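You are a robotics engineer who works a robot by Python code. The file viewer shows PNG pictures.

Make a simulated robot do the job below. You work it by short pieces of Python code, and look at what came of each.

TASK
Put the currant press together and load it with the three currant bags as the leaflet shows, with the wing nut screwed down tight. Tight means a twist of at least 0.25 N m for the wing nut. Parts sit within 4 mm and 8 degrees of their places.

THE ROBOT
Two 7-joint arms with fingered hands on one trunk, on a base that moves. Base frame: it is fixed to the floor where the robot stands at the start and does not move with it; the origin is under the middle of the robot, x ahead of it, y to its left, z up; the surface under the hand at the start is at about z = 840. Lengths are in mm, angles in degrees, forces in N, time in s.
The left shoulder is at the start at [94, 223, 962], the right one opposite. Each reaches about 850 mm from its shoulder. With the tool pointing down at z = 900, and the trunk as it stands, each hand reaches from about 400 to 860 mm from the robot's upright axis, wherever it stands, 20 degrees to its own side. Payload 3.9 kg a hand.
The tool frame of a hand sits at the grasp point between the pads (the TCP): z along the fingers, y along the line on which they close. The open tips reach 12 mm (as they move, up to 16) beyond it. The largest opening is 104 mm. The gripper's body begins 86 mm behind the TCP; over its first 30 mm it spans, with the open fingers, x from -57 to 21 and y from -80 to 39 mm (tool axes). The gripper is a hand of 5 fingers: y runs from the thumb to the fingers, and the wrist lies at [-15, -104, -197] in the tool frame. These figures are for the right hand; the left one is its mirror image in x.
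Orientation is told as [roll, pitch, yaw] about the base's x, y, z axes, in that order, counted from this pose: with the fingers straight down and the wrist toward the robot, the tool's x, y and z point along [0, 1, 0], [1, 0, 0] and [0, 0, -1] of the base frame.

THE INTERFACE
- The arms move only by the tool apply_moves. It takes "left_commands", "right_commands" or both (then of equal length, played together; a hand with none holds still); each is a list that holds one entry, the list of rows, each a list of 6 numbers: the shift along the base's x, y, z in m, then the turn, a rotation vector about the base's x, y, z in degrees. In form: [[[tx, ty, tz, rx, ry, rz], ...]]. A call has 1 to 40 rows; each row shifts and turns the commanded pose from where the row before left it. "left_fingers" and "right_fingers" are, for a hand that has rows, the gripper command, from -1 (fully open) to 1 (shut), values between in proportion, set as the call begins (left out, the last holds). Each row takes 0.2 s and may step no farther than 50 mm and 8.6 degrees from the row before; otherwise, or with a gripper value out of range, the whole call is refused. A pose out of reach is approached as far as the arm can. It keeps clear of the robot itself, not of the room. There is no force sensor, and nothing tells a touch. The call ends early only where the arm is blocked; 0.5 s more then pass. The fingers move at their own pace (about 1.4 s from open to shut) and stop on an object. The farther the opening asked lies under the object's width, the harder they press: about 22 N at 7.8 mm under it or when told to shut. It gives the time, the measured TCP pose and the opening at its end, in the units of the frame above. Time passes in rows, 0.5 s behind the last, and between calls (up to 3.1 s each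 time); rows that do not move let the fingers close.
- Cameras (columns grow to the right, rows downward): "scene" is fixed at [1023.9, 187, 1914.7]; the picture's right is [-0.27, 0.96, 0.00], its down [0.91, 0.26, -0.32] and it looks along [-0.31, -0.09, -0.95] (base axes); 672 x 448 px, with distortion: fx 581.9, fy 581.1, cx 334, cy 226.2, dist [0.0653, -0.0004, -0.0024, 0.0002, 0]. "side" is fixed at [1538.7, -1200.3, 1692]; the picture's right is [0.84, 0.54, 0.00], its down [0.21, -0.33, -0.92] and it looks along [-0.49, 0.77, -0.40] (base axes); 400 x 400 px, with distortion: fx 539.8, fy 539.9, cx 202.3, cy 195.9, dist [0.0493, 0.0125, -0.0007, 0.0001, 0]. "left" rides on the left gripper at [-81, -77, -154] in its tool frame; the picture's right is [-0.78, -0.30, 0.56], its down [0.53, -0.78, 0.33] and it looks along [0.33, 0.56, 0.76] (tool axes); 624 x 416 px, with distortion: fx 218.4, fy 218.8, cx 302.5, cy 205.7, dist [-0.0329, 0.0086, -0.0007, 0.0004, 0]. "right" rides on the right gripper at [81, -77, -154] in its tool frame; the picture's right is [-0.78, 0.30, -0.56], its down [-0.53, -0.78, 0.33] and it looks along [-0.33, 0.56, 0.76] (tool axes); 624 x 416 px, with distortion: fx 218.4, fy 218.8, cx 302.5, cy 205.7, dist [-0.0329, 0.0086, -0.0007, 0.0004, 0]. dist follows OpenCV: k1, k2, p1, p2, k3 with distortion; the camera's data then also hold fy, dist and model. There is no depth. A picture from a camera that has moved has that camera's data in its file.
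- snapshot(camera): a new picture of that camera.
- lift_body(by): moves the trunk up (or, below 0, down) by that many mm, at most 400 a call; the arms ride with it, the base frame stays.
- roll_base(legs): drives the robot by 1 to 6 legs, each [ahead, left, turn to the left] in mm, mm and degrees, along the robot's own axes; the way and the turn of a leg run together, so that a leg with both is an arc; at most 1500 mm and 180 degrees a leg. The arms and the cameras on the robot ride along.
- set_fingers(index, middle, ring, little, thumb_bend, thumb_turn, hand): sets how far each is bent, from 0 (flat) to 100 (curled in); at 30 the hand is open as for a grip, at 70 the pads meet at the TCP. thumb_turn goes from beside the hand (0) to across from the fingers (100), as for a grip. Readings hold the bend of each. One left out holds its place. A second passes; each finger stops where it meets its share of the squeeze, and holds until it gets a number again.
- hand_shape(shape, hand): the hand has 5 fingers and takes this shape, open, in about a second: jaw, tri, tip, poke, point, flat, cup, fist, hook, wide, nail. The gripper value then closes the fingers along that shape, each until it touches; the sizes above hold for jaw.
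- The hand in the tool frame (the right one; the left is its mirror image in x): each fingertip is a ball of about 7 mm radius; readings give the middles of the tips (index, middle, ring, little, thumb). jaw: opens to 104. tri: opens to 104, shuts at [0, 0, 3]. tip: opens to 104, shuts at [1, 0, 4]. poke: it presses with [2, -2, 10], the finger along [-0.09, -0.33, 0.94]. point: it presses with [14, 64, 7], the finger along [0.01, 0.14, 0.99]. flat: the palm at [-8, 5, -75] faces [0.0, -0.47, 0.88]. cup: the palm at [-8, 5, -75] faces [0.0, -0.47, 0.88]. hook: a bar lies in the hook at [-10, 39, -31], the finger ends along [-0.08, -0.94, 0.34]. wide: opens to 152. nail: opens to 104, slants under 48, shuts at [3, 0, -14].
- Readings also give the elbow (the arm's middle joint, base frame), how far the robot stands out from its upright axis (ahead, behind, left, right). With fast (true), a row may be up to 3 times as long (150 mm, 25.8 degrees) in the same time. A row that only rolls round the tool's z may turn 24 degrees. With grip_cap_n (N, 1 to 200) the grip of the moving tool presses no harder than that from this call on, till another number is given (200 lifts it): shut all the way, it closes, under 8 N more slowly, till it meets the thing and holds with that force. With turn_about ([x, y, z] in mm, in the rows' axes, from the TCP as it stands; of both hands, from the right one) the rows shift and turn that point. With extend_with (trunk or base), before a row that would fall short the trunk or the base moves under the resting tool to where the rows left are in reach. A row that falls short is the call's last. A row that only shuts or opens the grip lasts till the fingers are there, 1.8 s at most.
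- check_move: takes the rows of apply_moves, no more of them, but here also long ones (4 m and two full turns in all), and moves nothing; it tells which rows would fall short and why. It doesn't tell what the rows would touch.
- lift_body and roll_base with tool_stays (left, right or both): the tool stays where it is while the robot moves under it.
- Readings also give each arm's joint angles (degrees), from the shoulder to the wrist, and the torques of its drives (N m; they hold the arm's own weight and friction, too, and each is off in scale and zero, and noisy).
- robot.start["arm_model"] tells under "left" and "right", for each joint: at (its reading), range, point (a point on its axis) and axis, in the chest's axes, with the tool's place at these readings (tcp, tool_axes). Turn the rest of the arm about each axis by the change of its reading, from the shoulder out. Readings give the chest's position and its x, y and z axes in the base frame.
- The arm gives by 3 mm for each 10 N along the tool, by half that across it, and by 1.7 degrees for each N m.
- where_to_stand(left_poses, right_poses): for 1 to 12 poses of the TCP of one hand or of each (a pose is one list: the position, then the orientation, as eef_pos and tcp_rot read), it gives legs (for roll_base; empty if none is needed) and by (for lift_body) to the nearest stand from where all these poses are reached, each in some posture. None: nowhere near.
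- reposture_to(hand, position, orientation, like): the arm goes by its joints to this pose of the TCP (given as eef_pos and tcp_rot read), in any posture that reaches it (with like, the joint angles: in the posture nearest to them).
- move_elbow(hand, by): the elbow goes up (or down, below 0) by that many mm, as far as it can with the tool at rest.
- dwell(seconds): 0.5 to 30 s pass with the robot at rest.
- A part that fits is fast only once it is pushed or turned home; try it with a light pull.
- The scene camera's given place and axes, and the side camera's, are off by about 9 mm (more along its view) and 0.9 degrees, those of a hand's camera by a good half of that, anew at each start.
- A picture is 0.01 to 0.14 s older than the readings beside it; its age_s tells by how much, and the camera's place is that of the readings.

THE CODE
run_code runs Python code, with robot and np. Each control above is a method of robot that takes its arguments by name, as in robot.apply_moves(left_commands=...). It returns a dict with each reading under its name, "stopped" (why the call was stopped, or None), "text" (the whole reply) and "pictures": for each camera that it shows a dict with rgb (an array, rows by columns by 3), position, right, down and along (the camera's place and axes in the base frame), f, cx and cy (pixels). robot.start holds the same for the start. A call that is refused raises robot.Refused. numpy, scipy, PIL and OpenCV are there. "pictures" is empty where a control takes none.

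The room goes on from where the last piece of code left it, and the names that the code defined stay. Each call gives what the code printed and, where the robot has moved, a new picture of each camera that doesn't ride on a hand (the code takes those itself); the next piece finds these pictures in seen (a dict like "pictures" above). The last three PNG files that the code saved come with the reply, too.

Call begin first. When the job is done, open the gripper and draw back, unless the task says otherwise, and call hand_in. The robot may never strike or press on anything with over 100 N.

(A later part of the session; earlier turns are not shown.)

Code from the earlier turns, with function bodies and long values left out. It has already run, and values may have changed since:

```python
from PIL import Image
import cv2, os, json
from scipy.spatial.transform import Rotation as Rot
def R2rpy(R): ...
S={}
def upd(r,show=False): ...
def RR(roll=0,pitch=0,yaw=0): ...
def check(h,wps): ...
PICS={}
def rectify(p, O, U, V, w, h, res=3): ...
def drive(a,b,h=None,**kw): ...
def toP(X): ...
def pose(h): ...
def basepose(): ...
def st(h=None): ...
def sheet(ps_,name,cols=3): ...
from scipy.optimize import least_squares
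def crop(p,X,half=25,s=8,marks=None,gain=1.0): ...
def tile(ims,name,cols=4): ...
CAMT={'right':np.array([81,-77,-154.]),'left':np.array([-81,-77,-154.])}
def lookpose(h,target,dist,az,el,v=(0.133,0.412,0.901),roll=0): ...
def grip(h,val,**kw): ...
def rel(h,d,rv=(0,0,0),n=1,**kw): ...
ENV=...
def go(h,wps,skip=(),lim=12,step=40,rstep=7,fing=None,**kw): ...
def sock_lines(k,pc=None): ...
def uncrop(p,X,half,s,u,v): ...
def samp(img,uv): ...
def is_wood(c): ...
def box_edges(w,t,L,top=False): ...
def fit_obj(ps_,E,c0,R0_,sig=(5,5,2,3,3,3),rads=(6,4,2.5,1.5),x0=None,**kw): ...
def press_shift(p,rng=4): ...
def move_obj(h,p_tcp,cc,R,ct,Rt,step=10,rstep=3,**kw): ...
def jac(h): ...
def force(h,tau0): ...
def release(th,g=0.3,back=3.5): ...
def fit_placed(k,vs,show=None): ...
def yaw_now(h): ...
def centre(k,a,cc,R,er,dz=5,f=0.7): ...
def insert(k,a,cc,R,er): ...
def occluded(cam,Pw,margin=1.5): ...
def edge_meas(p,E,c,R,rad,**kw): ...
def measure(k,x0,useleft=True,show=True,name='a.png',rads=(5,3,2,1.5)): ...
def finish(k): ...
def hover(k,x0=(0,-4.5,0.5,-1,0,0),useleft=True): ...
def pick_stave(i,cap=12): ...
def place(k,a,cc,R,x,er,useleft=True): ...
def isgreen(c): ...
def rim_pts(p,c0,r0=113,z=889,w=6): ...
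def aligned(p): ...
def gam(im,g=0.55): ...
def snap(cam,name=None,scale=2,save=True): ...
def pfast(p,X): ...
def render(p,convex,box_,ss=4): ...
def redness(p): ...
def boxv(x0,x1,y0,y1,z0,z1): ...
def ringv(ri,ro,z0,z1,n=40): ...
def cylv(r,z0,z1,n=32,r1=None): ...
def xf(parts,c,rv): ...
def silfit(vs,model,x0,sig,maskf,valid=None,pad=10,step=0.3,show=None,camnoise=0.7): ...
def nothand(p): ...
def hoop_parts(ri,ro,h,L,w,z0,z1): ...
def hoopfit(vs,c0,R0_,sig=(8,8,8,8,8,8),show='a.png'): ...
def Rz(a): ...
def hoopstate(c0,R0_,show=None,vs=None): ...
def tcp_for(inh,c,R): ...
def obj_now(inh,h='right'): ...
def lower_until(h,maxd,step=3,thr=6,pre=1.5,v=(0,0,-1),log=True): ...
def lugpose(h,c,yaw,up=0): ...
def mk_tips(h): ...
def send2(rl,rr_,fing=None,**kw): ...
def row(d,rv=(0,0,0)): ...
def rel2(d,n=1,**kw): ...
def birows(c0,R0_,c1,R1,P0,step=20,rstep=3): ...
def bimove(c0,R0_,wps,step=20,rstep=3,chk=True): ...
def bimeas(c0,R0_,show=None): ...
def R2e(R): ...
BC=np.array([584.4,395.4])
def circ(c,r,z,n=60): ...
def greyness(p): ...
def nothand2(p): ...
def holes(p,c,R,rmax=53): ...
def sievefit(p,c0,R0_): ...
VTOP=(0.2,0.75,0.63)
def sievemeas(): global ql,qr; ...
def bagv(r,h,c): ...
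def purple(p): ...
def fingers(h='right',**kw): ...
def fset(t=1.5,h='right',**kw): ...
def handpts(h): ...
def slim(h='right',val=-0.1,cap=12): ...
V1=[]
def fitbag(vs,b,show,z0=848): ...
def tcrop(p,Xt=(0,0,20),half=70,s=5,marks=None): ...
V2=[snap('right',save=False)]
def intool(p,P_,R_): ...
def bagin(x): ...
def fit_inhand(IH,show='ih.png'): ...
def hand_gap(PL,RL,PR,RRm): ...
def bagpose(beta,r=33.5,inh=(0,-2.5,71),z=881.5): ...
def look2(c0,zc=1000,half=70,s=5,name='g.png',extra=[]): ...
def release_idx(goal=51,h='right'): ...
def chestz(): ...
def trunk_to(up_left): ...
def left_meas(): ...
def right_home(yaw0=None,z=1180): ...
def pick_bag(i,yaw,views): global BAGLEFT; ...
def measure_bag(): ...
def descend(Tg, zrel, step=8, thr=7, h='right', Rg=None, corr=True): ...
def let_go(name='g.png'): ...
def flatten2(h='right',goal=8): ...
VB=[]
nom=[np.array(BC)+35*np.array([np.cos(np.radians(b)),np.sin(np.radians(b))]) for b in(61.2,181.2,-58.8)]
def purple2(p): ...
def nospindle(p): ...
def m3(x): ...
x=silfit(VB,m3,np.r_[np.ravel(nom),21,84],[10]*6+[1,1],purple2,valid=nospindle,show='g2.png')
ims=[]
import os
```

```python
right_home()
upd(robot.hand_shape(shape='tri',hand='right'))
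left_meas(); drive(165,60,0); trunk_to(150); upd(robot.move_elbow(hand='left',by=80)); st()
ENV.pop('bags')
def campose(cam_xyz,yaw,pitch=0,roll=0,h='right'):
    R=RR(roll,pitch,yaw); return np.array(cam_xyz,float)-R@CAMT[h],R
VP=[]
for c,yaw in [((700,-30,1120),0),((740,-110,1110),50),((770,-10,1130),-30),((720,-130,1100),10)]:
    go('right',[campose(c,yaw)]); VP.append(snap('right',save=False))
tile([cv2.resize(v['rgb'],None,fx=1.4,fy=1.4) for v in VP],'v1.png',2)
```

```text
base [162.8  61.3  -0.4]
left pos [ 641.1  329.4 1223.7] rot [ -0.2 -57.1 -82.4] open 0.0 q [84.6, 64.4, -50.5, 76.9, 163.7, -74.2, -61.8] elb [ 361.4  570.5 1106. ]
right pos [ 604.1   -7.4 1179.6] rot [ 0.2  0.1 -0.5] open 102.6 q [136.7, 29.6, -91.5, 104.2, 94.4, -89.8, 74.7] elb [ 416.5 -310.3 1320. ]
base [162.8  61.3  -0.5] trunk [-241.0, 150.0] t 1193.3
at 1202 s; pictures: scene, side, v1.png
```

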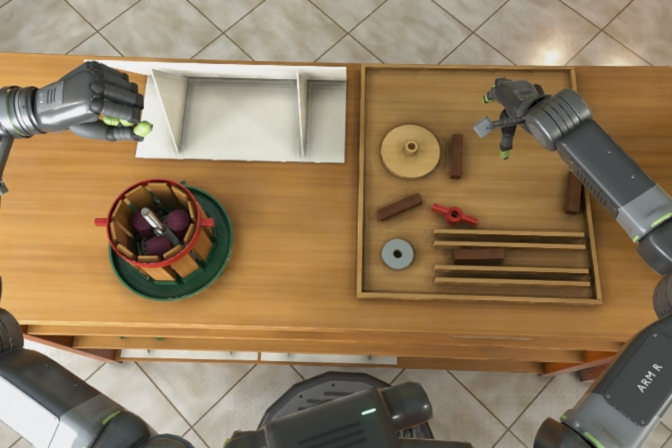

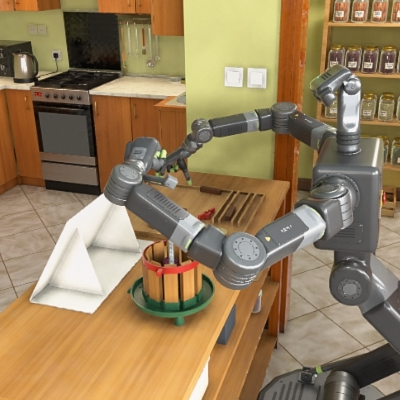

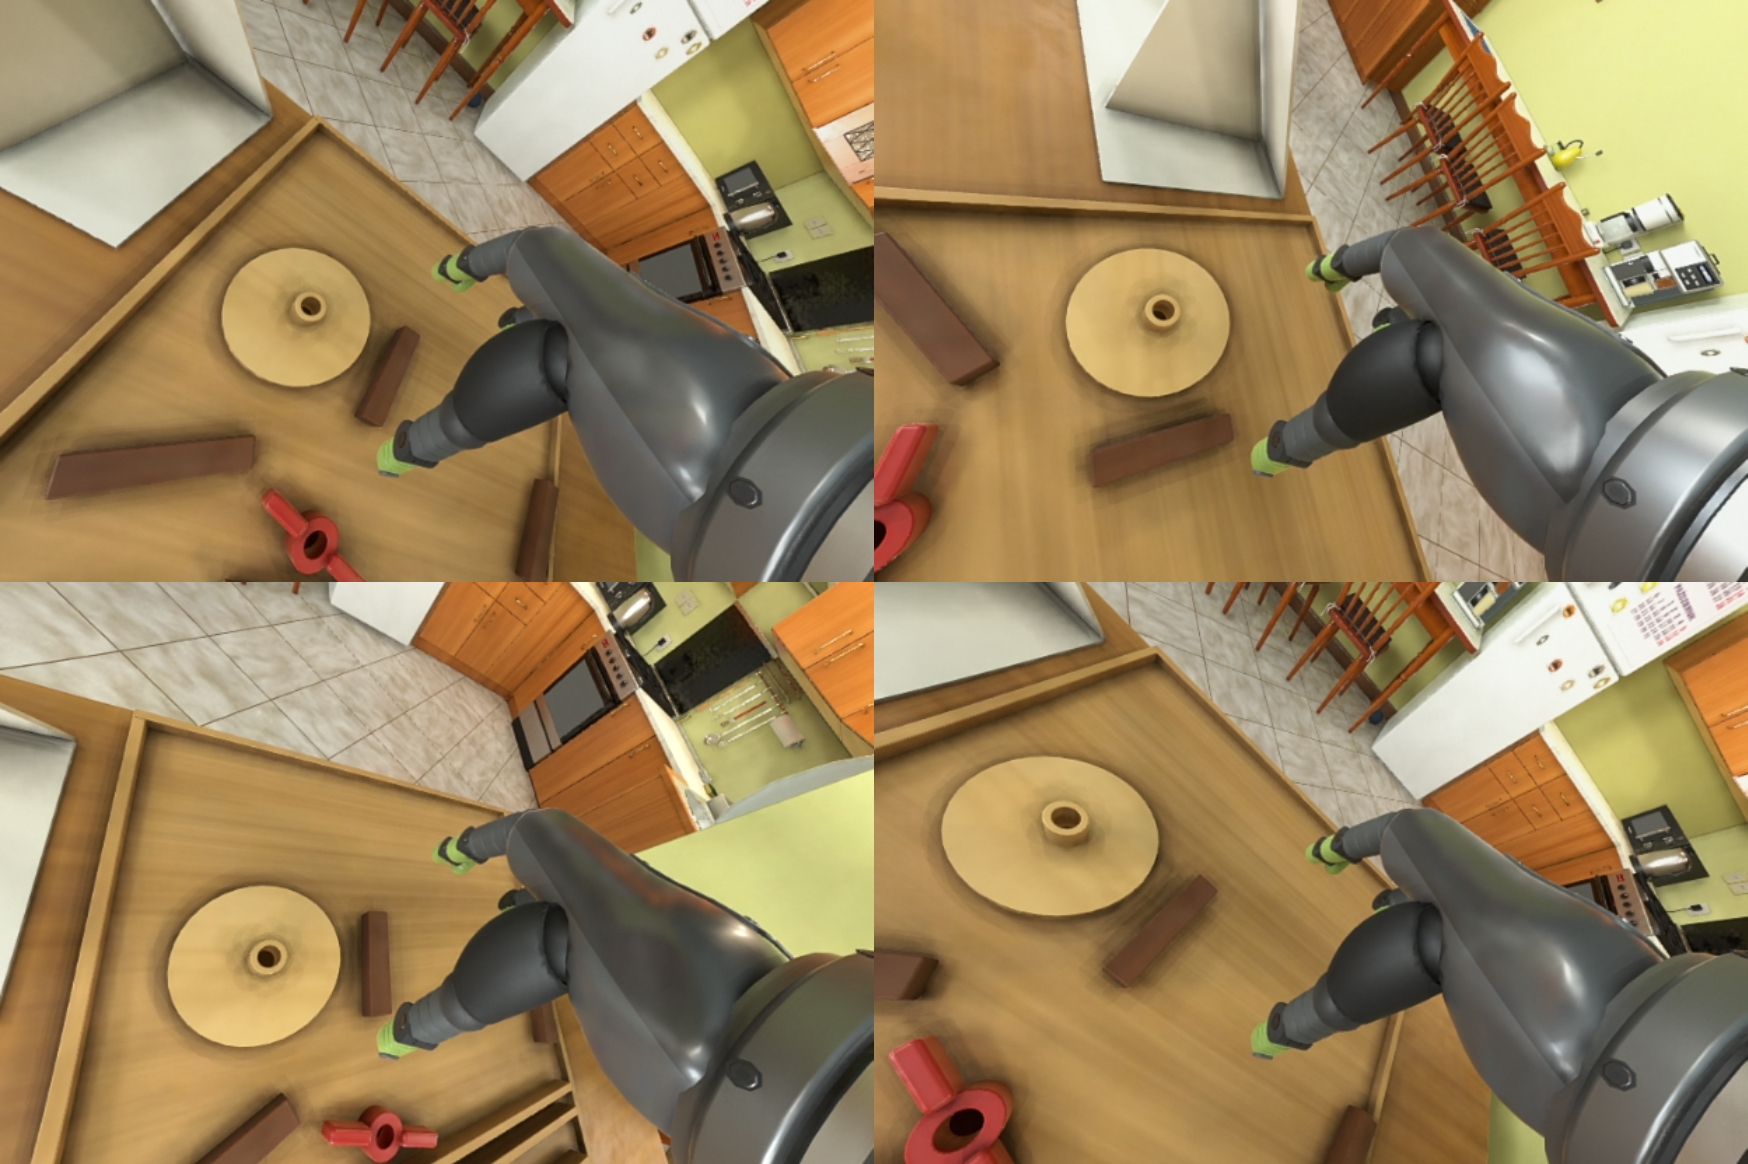

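```python
from scipy.ndimage import map_coordinates, gaussian_filter
def lum(p): return gaussian_filter(p['rgb'].astype(float)@[0.3,0.59,0.11],0.5)
def circ3(c,r,n=48,tilt=(0,0),a0=0,a1=360):
    t=np.radians(np.linspace(a0,a1,n,endpoint=False)); V=np.c_[r*np.cos(t),r*np.sin(t),0*t]
    return np.array(c)+V@Rot.from_rotvec(np.radians([tilt[0],tilt[1],0])).as_matrix().T
def edgefit(vs,curves,x0,sig,rng=(5,3,2,2),chan=lum,ming=3.0,valid=None,verbose=True):
    # curves(x)-> list of (points Nx3, points offset outward Nx3, polarity) ; polarity +1: brighter outward
    x=np.array(x0,float); L=[chan(p) for p in vs]; M=[valid(p) if valid else None for p in vs]
    for w in rng:
        obs=[]
        for vi,(p,I) in enumerate(zip(vs,L)):
            for ci,(A,B,pol) in enumerate(curves(x)):
                a=pfast(p,A); b=pfast(p,B); tg=np.gradient(a,axis=0); n=np.c_[tg[:,1],-tg[:,0]]; n/=np.linalg.norm(n,axis=1)[:,None]+1e-9; n*=np.sign(((b-a)*n).sum(1))[:,None]
                s=np.arange(-w,w+0.01,0.25); Q=a[:,None]+s[None,:,None]*n[:,None]
                v=map_coordinates(I,[Q[...,1],Q[...,0]],order=3,mode='nearest'); g=np.gradient(v,0.25,axis=1); g=g*pol if pol else np.abs(g)
                k=g.argmax(1); gm=g.max(1); ok=(gm>ming)&(k>0)&(k<len(s)-1)&(a[:,0]>3)&(a[:,1]>3)&(a[:,0]<I.shape[1]-4)&(a[:,1]<I.shape[0]-4)
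                if M[vi] is not None: ok&=M[vi][np.clip(a[:,1].astype(int),0,I.shape[0]-1),np.clip(a[:,0].astype(int),0,I.shape[1]-1)]>0.5
                obs.append((vi,ci,ok,a+s[k][:,None]*n,n))
        def res(y):
            C=curves(y); return np.r_[np.concatenate([((pfast(vs[vi],C[ci][0])-q)*n).sum(1)[ok] for vi,ci,ok,q,n in obs]),(y-x0)/np.array(sig)*0.5]
        s_=least_squares(res,x,loss='soft_l1',f_scale=0.5); x=s_.x
    if verbose: print('n',len(s_.fun),'med',np.round(np.median(np.abs(s_.fun)),2))
    return x
def cc(c,r,pol,n=48,tilt=(0,0)): return (circ3(c,r,n,tilt),circ3(c,r+1,n,tilt),pol)
VPa=VP+V1+V2[1:]
xa=edgefit(VPa,lambda x:[cc(x[:3],x[3],-1)],[798,-46,858,59],[20]*4); print('rim',xa)
xh=edgefit(VPa,lambda x:[cc(x[:3],x[3],1,24)],[*xa[:2],876,7.7],[20]*4,rng=(3,2,2)); print('hole',xh)
mk=[circ(xa[:2],xa[3],xa[2]),circ(xh[:2],xh[3],xh[2]),circ(xh[:2],12,xh[2]),circ(xh[:2],12,xa[2])]
tile([crop(p,[*xa[:2],868],22,9,marks=mk) for p in VPa[:8]],'g.png',4)
```

```text
n 414 med 0.26
rim [797.4 -48.4 860.2  58. ]
n 214 med 0.26
hole [797.1 -48.3 879.6   7.6]
at 1202 s; pictures: g.png
```

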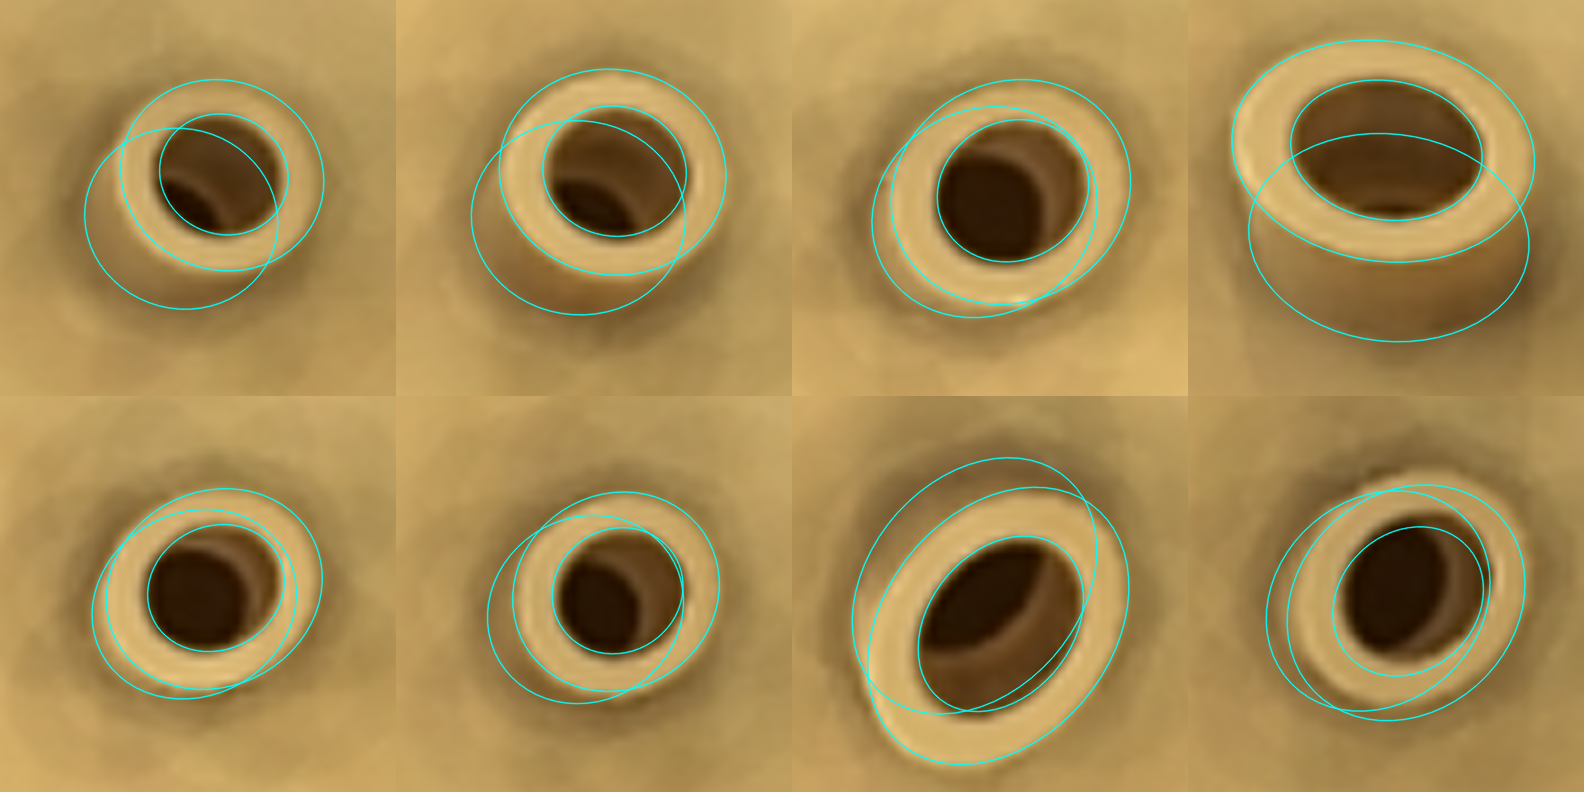

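```python
PL0=np.array([797.3,-48.3]); R=RR(0,0,10); T=np.r_[PL0,874]+R@[0,1.5,0]
grip('right',0.05,grip_cap_n=14)
go('right',[(T+[0,0,90],R),(T+[0,0,40],R)],skip=('tray',)); print(S['right_opening'],S['right_fingertips'])
descend(T,0,step=6,thr=6); print(pose('right')[0]-T)
pa=snap('right',save=False)
grip('right',1,grip_cap_n=14); upd(robot.dwell(seconds=1.0)); print(S['right_bend'],S['right_fingertips'],S['right_opening'])
pb=snap('right',save=False)
rel('right',[0,0,15],n=3); upd(robot.dwell(seconds=1.0)); print(S['right_fingertips'],S['right_opening'])
pc=snap('right',save=False)
tile([tcrop(p,(0,0,10),90,3) for p in (pa,pb,pc)],'g.png',3)
```

```text
48.9 [[9.5, 32.5, 3.9], [-8.8, 31.9, 3.7], [-24.7, -7.7, -55.4], [-36.8, -8.4, -61.5], [-0.1, -32.4, 2.9]]
[(34.0, -1.5), (28.3, -0.8), (21.9, 0.6), (16.5, -1.6), (11.1, -2.2), (5.0, -0.9), (-0.8, -1.7)] xy err [1.  1.2]
[ 1.   0.9 -0.8]
[66.0, 66.0, 100.0, 100.0, 63.0, 100.0] [[9.0, 11.7, 4.0], [-9.3, 12.9, 3.6], [-24.4, -5.1, -63.9], [-37.2, -5.9, -70.3], [0.9, -16.7, 2.8]] 14.9
[[9.0, 11.7, 4.0], [-9.3, 12.9, 3.6], [-25.4, -3.7, -65.5], [-37.2, -5.9, -70.3], [0.9, -16.7, 2.8]] 14.6
at 1217 s; pictures: scene, side, g.png
```

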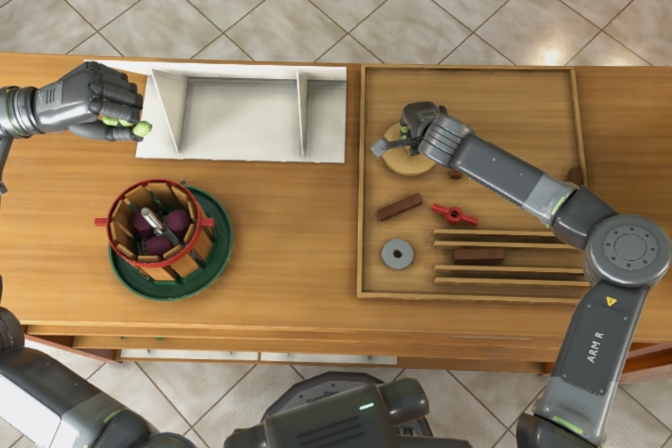

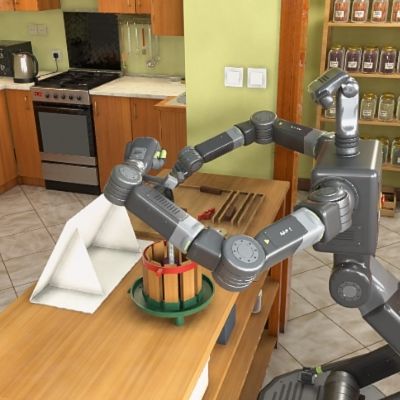

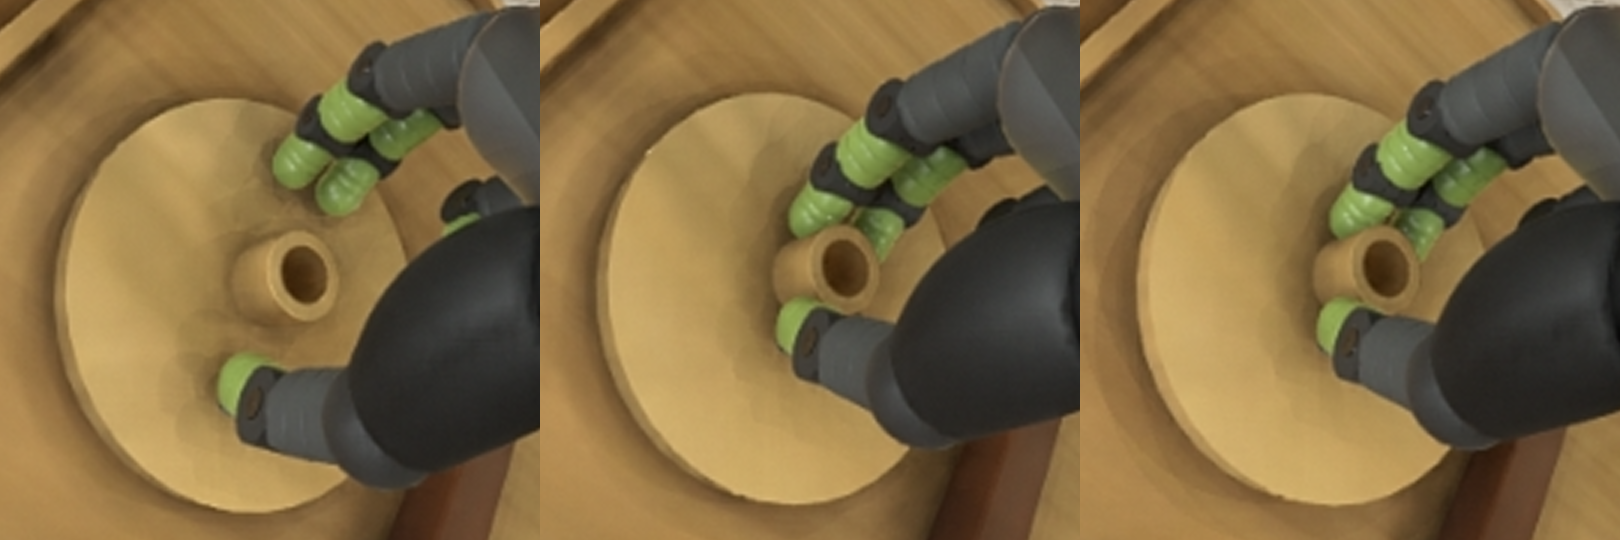

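```python
b=basepose(); M=np.array([b[0]+430,b[1]+30,1215.]); P_,R=pose('right')
go('right',[(P_+[0,0,30],R,15),(P_+[-30,0,130],R,25),([700,0,1150],RR(0,0,0),30),(M,RR(0,0,0),30)],skip=('tray',))
upd(robot.dwell(seconds=0.5)); IH=[]
pl=snap('left',save=False); IH.append(intool(pl,*pose('right'))); pr=snap('right',save=False); IH.append(intool(pr,*pr['tcp']))
go('right',[(M,RR(0,0,75))]); upd(robot.dwell(seconds=0.5))
IH.append(intool(snap('left',save=False),*pose('right'))); pr=snap('right',save=False); IH.append(intool(pr,*pr['tcp']))
# tool frame: z down; plate top at z=+14, bottom +26, collar top -6
def plate_m(x,dz,r,pol,n=48):
    Rt=Rot.from_rotvec(np.radians([x[3],x[4],0])).as_matrix(); return cc(np.array(x[:3])+Rt@[0,0,dz],r,pol,n,x[3:5])
def ring_marks(x,spec): return [np.vstack([plate_m(x,dz,r,0)[0]]*2)[:49] for dz,r in spec]
x0=np.array([0,-1.5,13,0,0.])
xp=edgefit([IH[1],IH[3]],lambda x:[plate_m(x,-20,7.7,1,24),plate_m(x,0,58,0)],x0,[5,5,1,2,2],rng=(3,2,1.5),valid=nothand); print(xp)
mk=ring_marks(xp,[(0,58),(12,58),(-20,7.7),(-20,12)])
tile([crop(IH[0],[0,0,10],62,6,marks=mk),crop(IH[2],[0,0,10],62,6,marks=mk),crop(IH[1],[0,0,10],93,4,marks=mk),crop(IH[3],[0,0,10],93,4,marks=mk)],'g.png',2)
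```

```text
n 102 med 0.26
[-1.  -1.8 12.5 -0.1  0. ]
at 1225 s; pictures: scene, side, g.png
```

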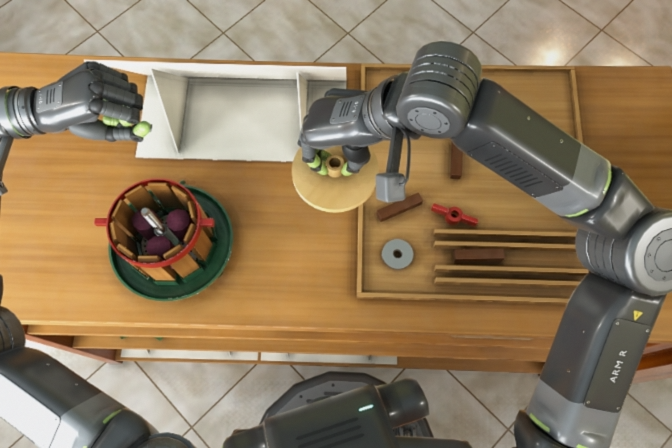

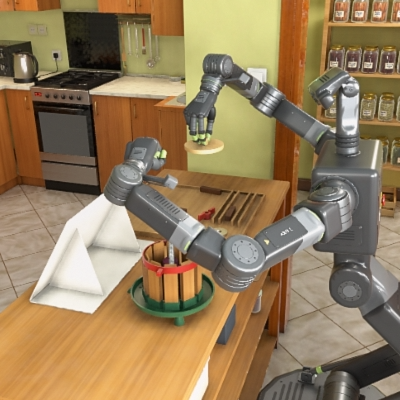

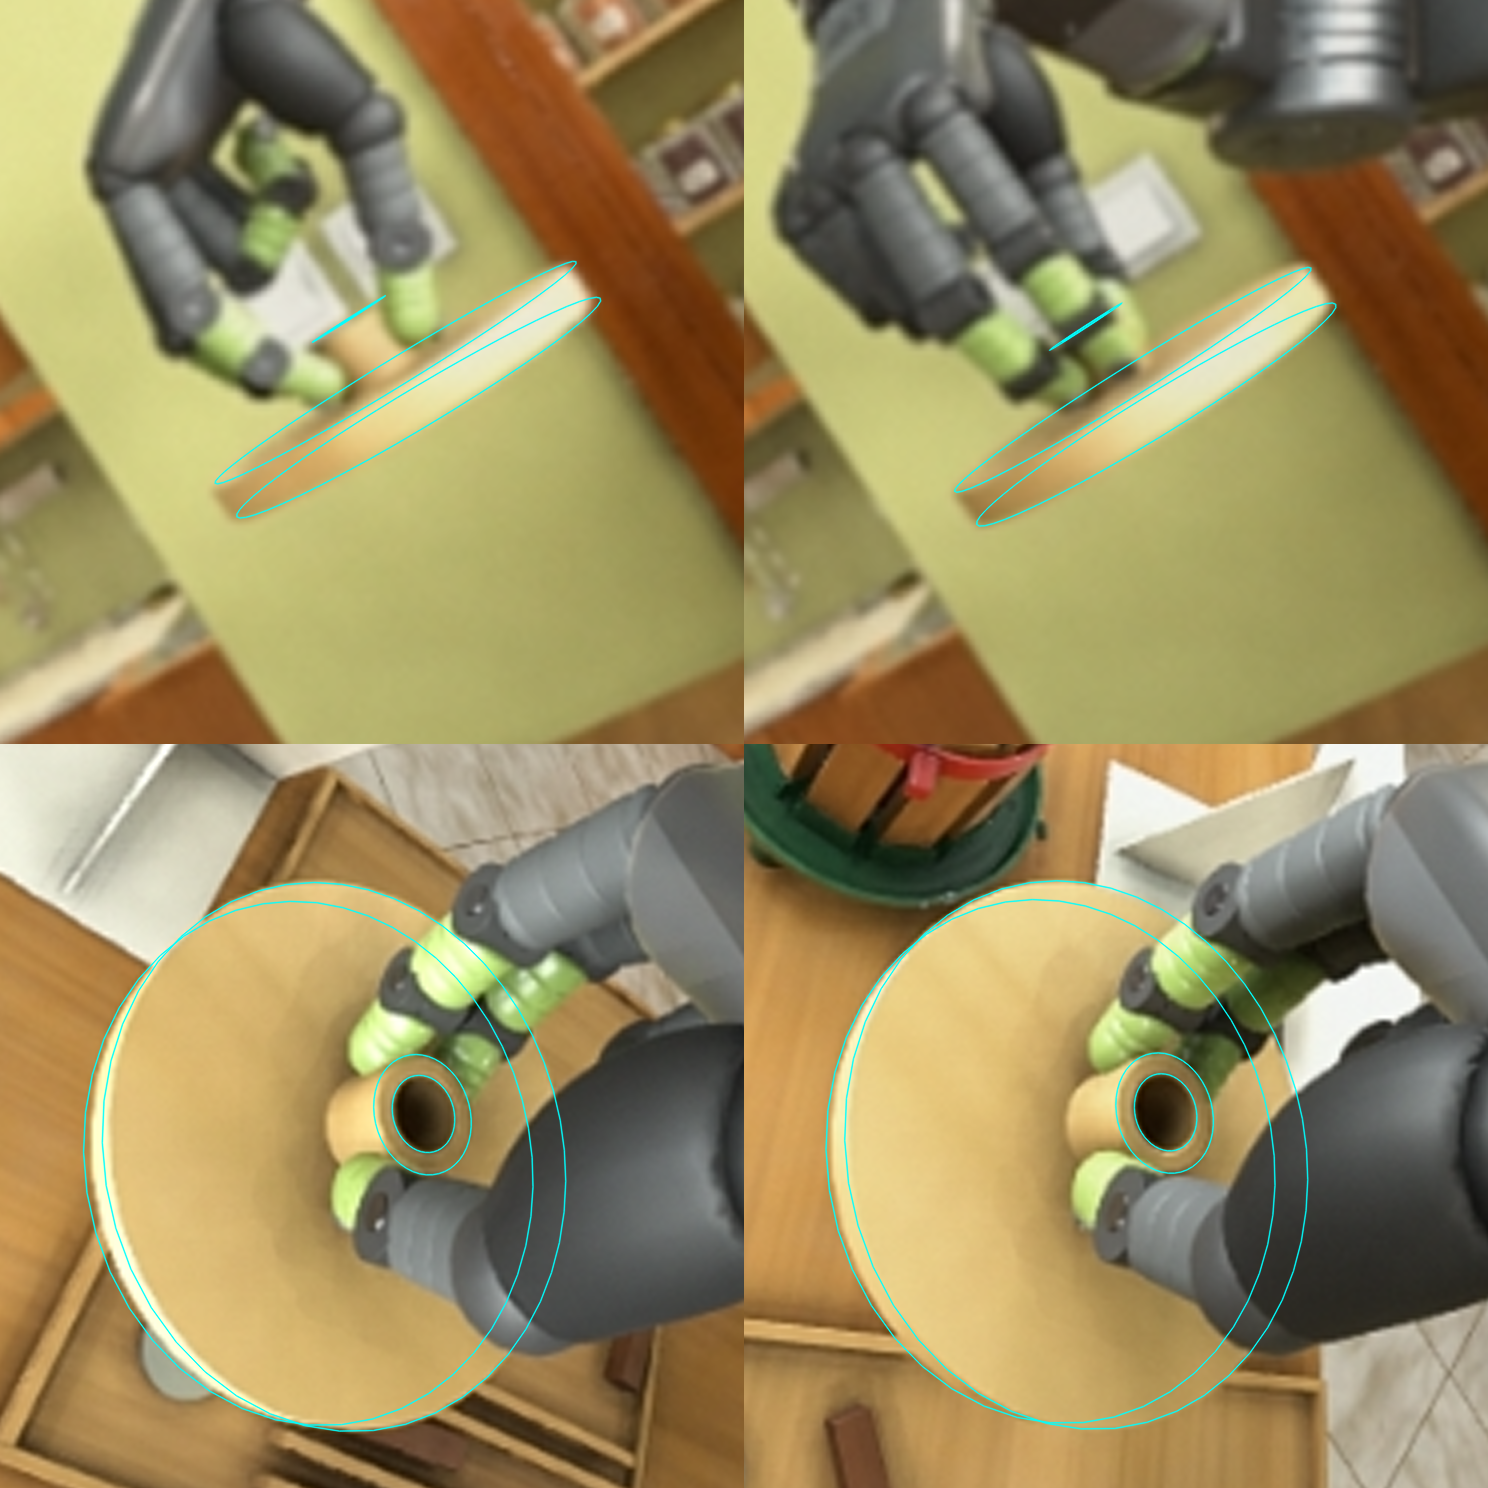

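```python
go('right',[(M+[0,0,-20],RR(0,0,15))])
trunk_to(10); drive(140,330,0)
OBS2=lookpose('left',[*BC,1040],330,-70,8,v=VTOP); print(OBS2[0],R2rpy(OBS2[1]))
go('left',[(np.r_[OBS2[0][:2]+[0,30],1180],None),(OBS2[0]+[0,30,60],OBS2[1]),OBS2]); st()
INH=np.array([-0.8,-1.8,25]); Rb=RR(0,0,15); AX=np.array([584.6,395.3]); Tb=np.r_[AX,963]-Rb@INH; print(Tb)
print(check('right',[(Tb+[0,0,150],Rb),(Tb+[0,0,80],Rb),(Tb+[0,0,-8],Rb)]).split('\n')[0],hand_gap(*OBS2,Tb,Rb))
go('right',[(Tb+[0,0,190],Rb,25),(Tb+[0,0,135],Rb,15)])
descend(Tb,90,step=5)
pl=snap('left',save=False); pr=snap('right',save=False); P_,R_=pose('right'); cb=P_+R_@INH; print(cb)
mk=[np.array([[*AX,1000],[*AX,1041.2]]),circ(cb[:2],58,cb[2]),circ(cb[:2],58,cb[2]+12),circ(cb[:2],7.7,cb[2])]
tile([crop(pl,[*AX,1045],60,6,marks=mk),tcrop(pr,(0,0,10),90,4)],'g.png',2)
```

```text
base [143.1 339.6  -0.1]
[618.6 620.1 995.8] [  0.  -31.9 -58.3]
left pos [620.3 622.8 997.1] rot [ -0.2 -32.  -58.1] open 0.0 q [26.6, 65.2, -33.9, 91.2, 132.0, -45.4, -74.3] elb [ 237.2  850.  1142.4]
right pos [ 570.1  370.2 1194.9] rot [-0.1  0.  15.5] open 15.2 q [121.1, 18.5, -100.2, 107.8, 81.7, -71.0, 77.8] elb [ 425.7   27.6 1428. ]
base [143.1 339.5  -0.1] trunk [-379.0, 12.0] t 1235.8
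[586.1 396.5 988. ]
every row is in reach 162.86044518355965
[(127.9, 0.7), (122.1, 0.5), (117.0, 0.7), (112.8, 0.3), (108.1, -1.3), (103.8, -0.2), (98.5, 1.0), (92.8, 0.6), (89.1, -0.4)] xy err [-0.2 -0.2]
[ 584.6  395.2 1052.1]
at 1244 s; pictures: scene, side, g.png
```

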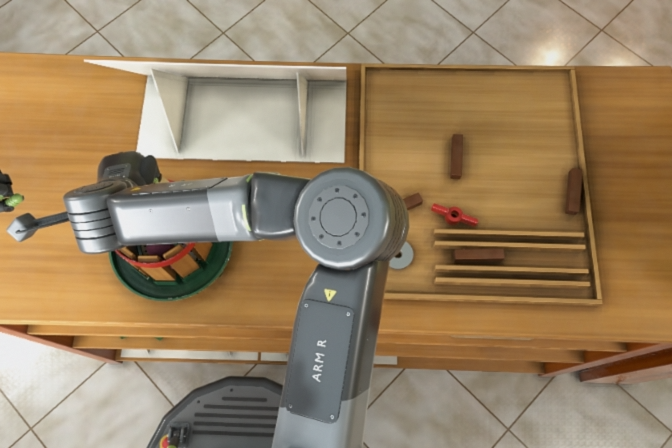

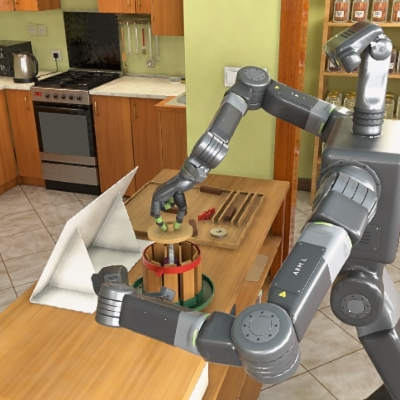

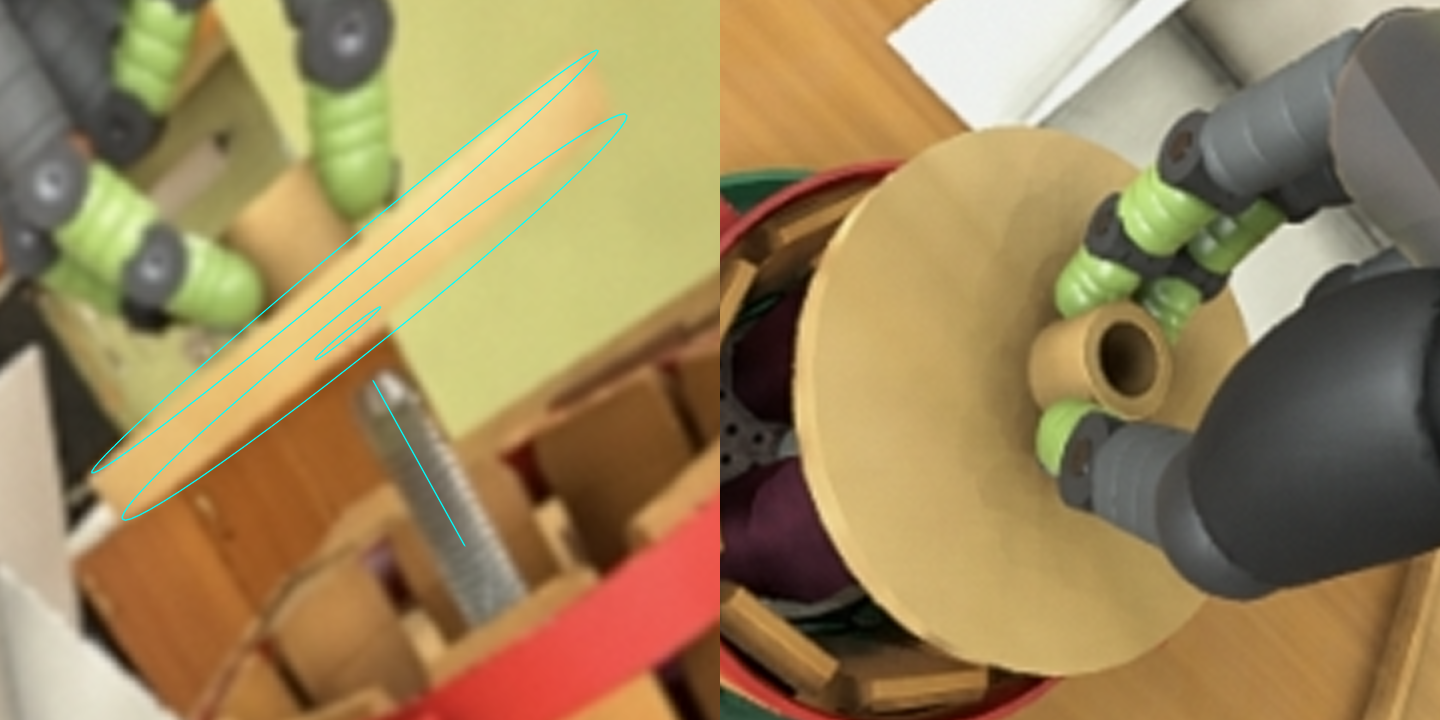

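```python
rel('right',[-0.4,0,0]); Tb[0]-=0.4
hit=descend(Tb,48,step=3,thr=4.5,corr=False)
pl=snap('left',save=False); pr=snap('right',save=False); P_,R_=pose('right'); cb=P_+R_@INH; print(cb,S['right_opening'])
mk=[np.array([[*AX,1000],[*AX,1041.2]]),circ(cb[:2],58,cb[2]+12)]
tile([crop(pl,[*AX,1035],60,6,marks=mk),tcrop(pr,(0,0,10),90,4)],'g.png',2)
```

```text
[(85.2, -1.0), (83.2, 2.0), (79.0, -0.9), (75.3, -0.8), (72.5, -0.8), (70.2, -2.3), (66.3, -2.0), (64.1, -1.3), (60.5, -2.2), (56.8, -0.9), (54.8, -0.5), (51.9, -0.4), (49.6, -1.6), (47.6, -1.0)] xy err [ 0.2 -0.6]
[ 584.8  395.1 1010.6] 14.0
at 1253 s; pictures: scene, side, g.png
```

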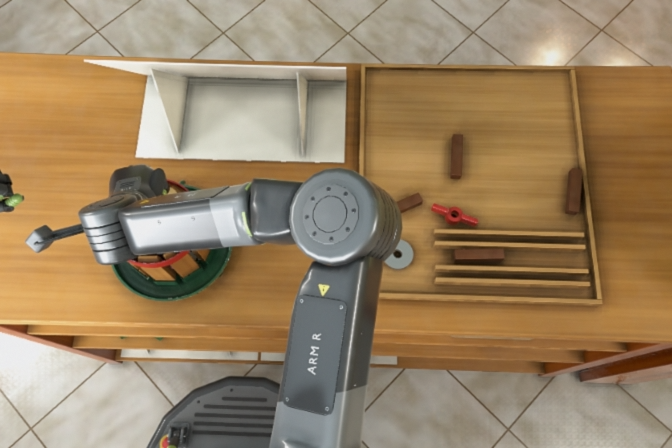

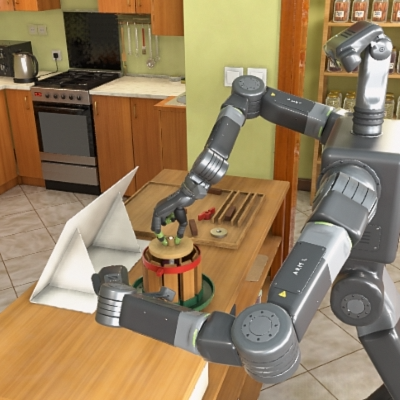

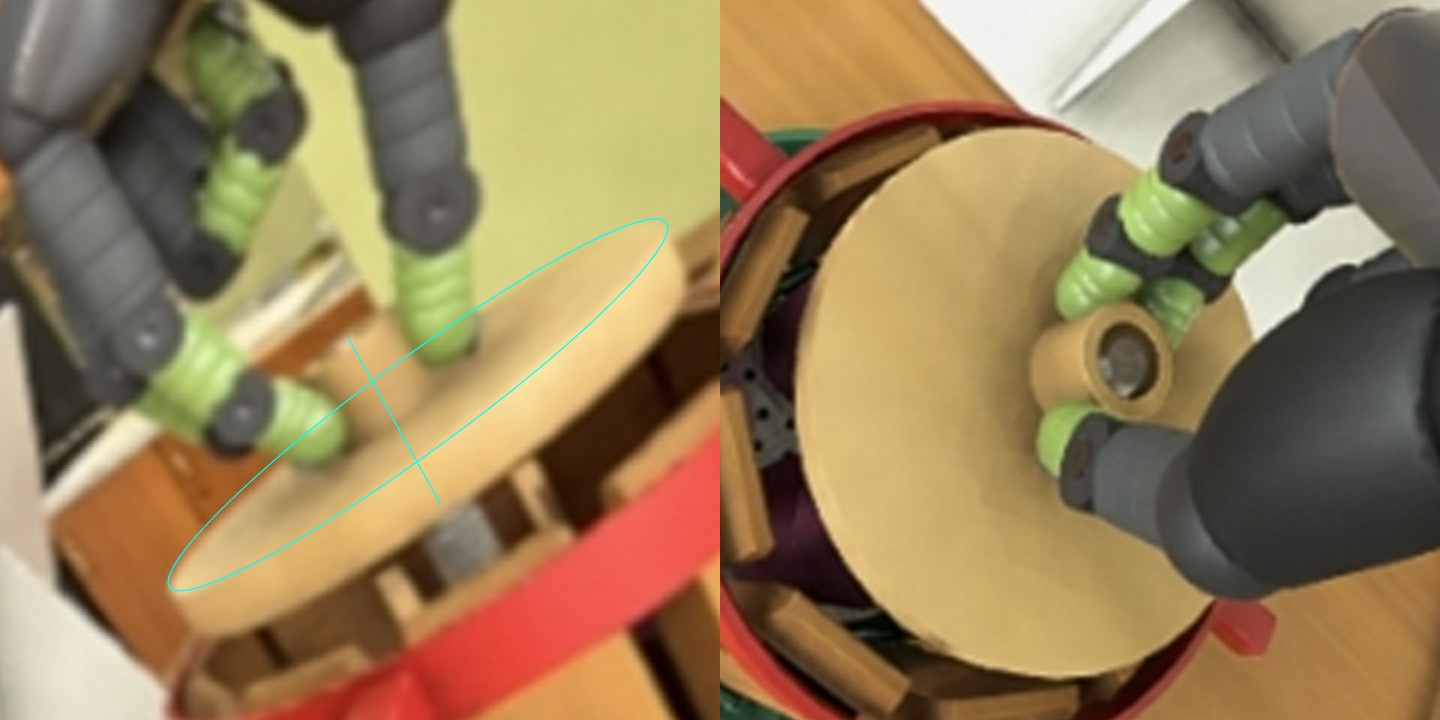

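```python
hit=descend(Tb,8,step=3,thr=4.5,corr=False)
if not hit: hit,dz=lower_until('right',16,step=1.5,thr=4,pre=1.5)
pl=snap('left',save=False); pr=snap('right',save=False); P_,R_=pose('right'); cb=P_+R_@INH; print(hit,cb,S['right_opening'])
mk=[np.array([[*AX,1000],[*AX,1041.2]])]
tile([crop(pl,[*AX,1015],60,6,marks=mk),tcrop(pr,(0,0,10),90,4)],'g.png',2)
```

```text
[(42.1, -0.6), (39.0, 0.6), (36.4, -1.1), (32.5, -0.4), (29.4, -0.1), (26.5, -1.6), (24.7, -1.6), (21.7, -1.8), (17.5, -2.4), (16.6, -1.9), (12.2, -1.0), (9.7, -1.0), (8.9, -0.2)] xy err [ 0.2 -0.9]
[(3.0, 3.7, -0.2), (4.5, 4.8, -0.5), (6.0, 5.9, -0.7), (7.5, 7.7, -3.3), (9.0, 9.7, -2.0), (10.5, 10.2, 1.6), (12.0, 8.8, 3.2), (13.5, 9.1, 6.0)]
True [583.  396.  961.8] 14.7
at 1266 s; pictures: scene, side, g.png
```

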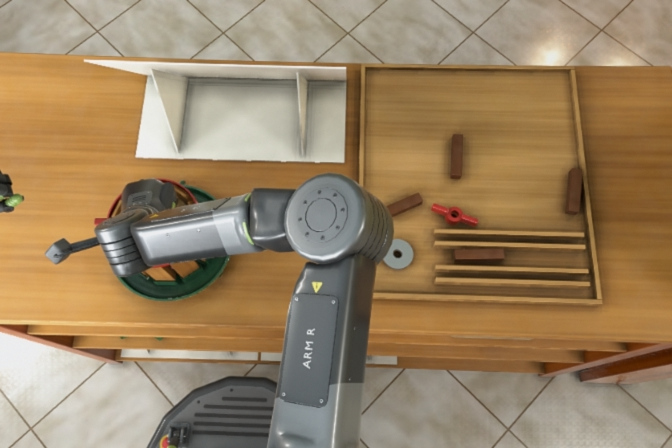

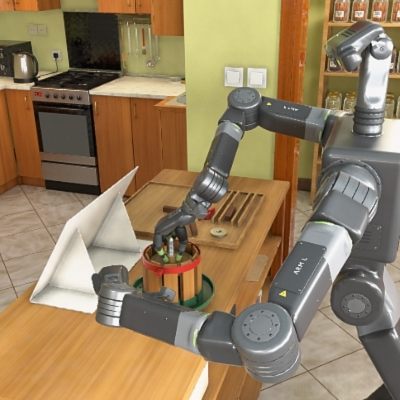

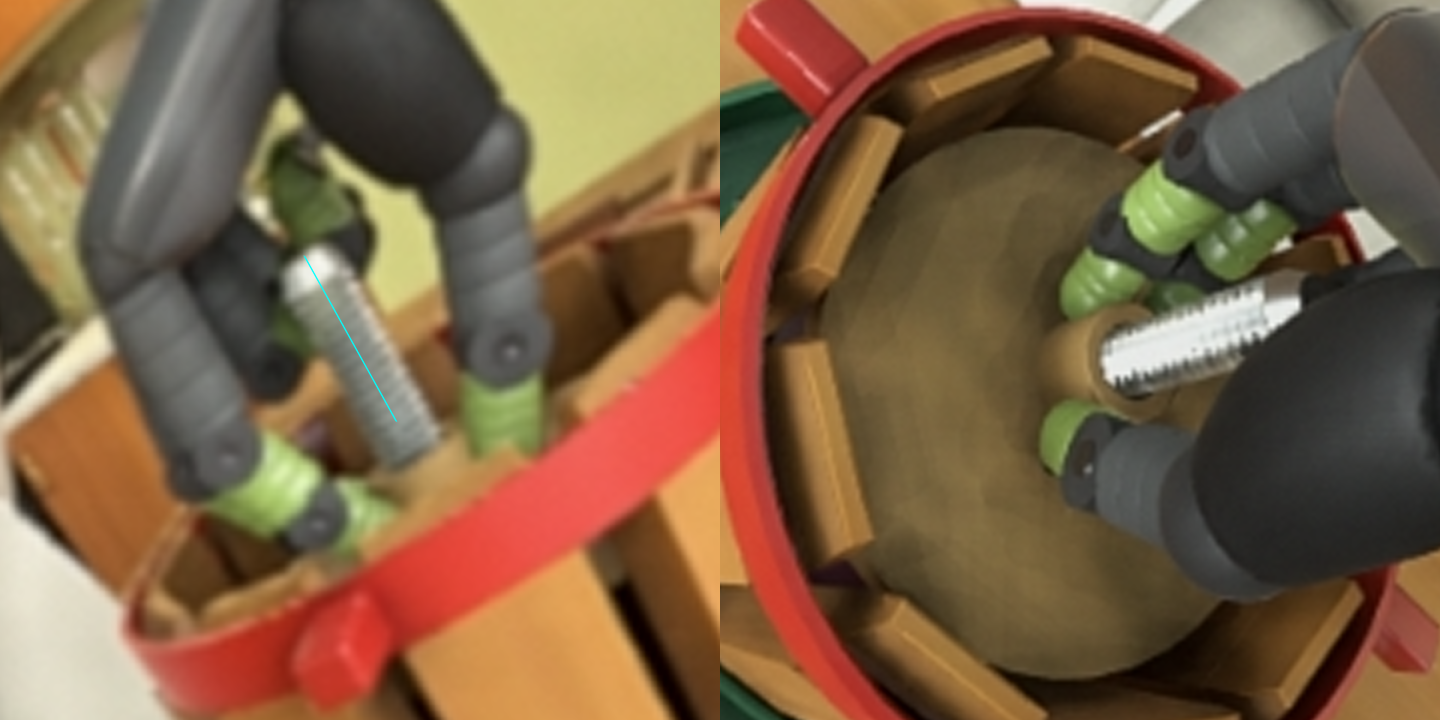

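```python
rel('right',[0,0,2]); grip('right',0.35); upd(robot.dwell(seconds=0.7)); print(S['right_opening'],S['right_fingertips'])
rel('right',[0,0,20],n=4); rel('right',[0,0,80],n=5)
def topviews(z=1230,yaws=(0,60,-60),off=(-25,15)):
    V=[]
    for yaw in yaws:
        go('right',[campose(np.r_[np.array(BC)+Rz(yaw)[:2,:2]@np.array(off,float),z],yaw)]); V.append(snap('right',save=False))
    return V
def rects(V,z,name,marks=(),res=4,g=0.75,half=70):
    ims=[]
    for p in V:
        O=np.array([BC[0]+half,BC[1]+half,z]); im=gam(rectify(p,O,np.array([0,-1.,0]),np.array([-1.,0,0]),2*half,2*half,res),g).copy()
        for ln in marks:
            q=np.c_[(O[1]-ln[:,1])*res,(O[0]-ln[:,0])*res]; cv2.polylines(im,[np.round(q*16).astype(np.int32)],False,(0,255,255),1,cv2.LINE_AA,4)
        ims.append(im)
    tile(ims,name,min(3,len(ims)))
VB=topviews(off=(-60,50))
xh=edgefit(VB,lambda x:[cc(x[:3],x[3],-1,48,x[4:6])],[*AX,973,58,0,0],[3,3,10,0.5,3,3],rng=(3,2,2),valid=nothand); print(xh)
rects(VB,973,'g.png',[circ(AX,58,973)])
```

```text
32.5 [[8.9, 23.7, 3.8], [-9.2, 23.8, 4.8], [-24.8, -7.7, -55.8], [-36.4, -8.0, -61.5], [-0.2, -25.3, 2.8]]
n 135 med 0.26
[584.9 394.9 972.8  58.3  -0.6   0.1]
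at 1279 s; pictures: scene, side, g.png
```

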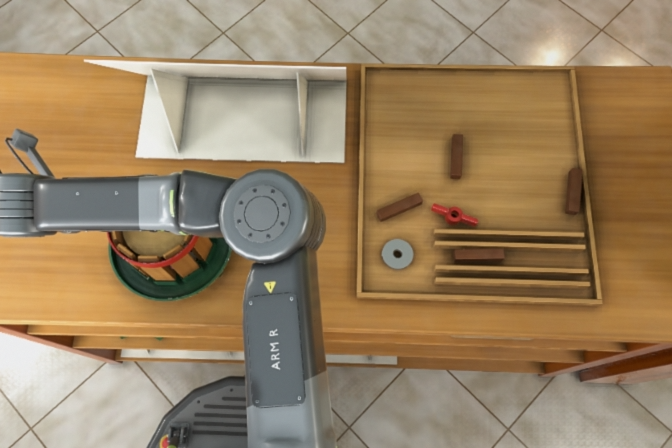

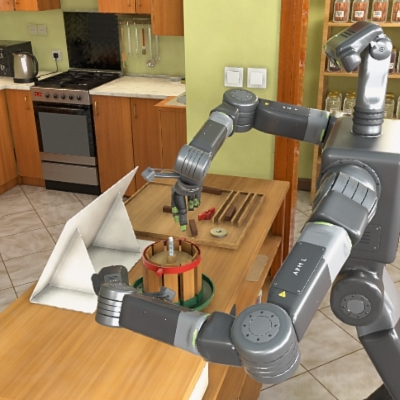

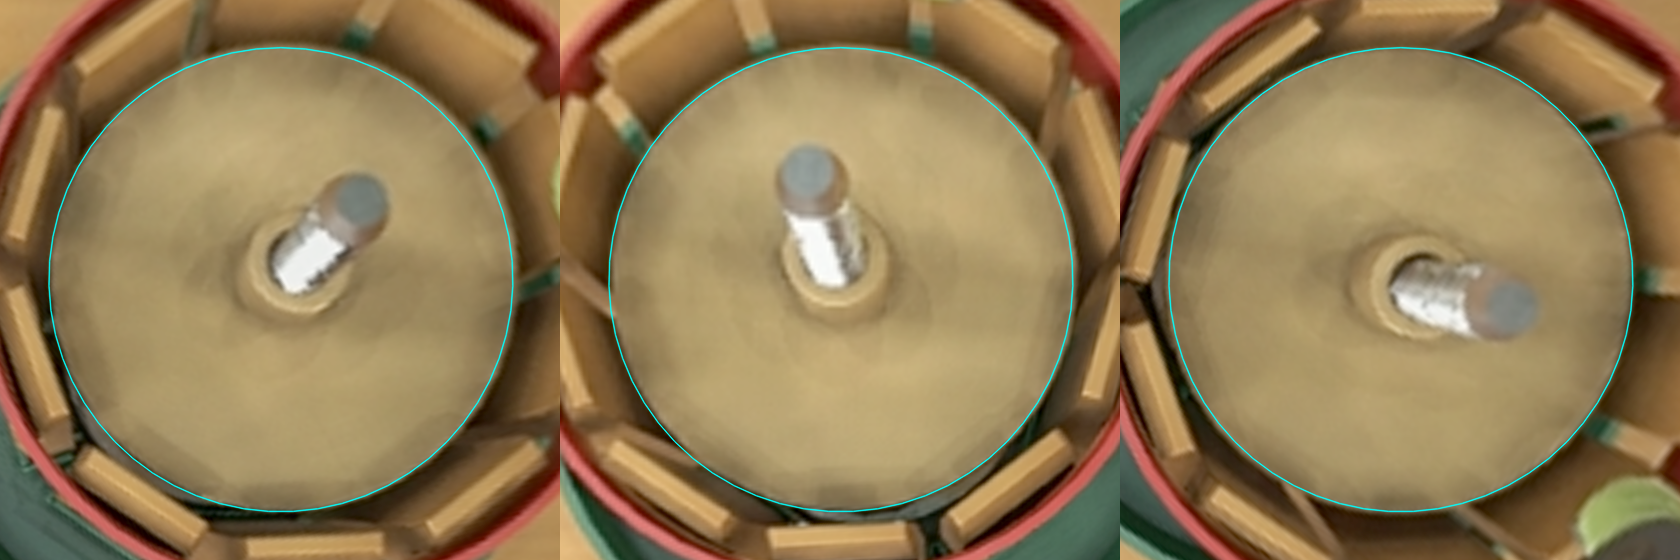

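```python
right_home()
upd(robot.hand_shape(shape='tip',hand='right'))
left_meas(); drive(140,20,0); trunk_to(110); upd(robot.move_elbow(hand='left',by=80)); st()
grip('right',0.3,grip_cap_n=14)
VT=[]
for c,yaw in [((590,0,1090),0),((560,-90,1080),20),((520,-150,1080),-10),((620,-220,1080),-50),((630,-300,1080),-20),((700,-290,1080),-70),((720,-110,1080),-10),((640,-70,1080),60)]:
    P_,R=campose(c,yaw); t=check('right',[(P_,R)]).split('\n')[0]
    if not t.startswith('every'): print(c,t); continue
    go('right',[(P_,R)]); VT.append(snap('right',save=False)); print(toP(S['right_elbow']))
sheet(VT,'v1.png',3)
```

```text
base [139.5  17.2   0.1]
left pos [ 614.9  298.8 1223.1] rot [  0.3 -57.2 -82.1] open 0.0 q [73.9, 63.4, -45.5, 75.5, 162.2, -76.0, -66.4] elb [ 316.5  525.  1126.8]
right pos [ 581.   -39.5 1180.3] rot [0.1 0.1 0.4] open 102.0 q [128.9, 29.2, -92.2, 106.9, 88.8, -87.3, 77.6] elb [ 402.  -348.4 1338.8]
base [139.5  17.2   0.1] trunk [-281.0, 110.0] t 1291.6
[ 446.5 -366.4 1218.6]
[ 398.9 -430.2 1205.5]
[ 319.  -495.1 1192.9]
[ 336.  -482.6 1193.6]
[ 298.7 -504.9 1186.4]
[ 357.4 -468.  1192.8]
[ 440.5 -381.3 1191. ]
[ 468.4 -325.2 1151.9]
at 1311 s; pictures: scene, side, v1.png
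```

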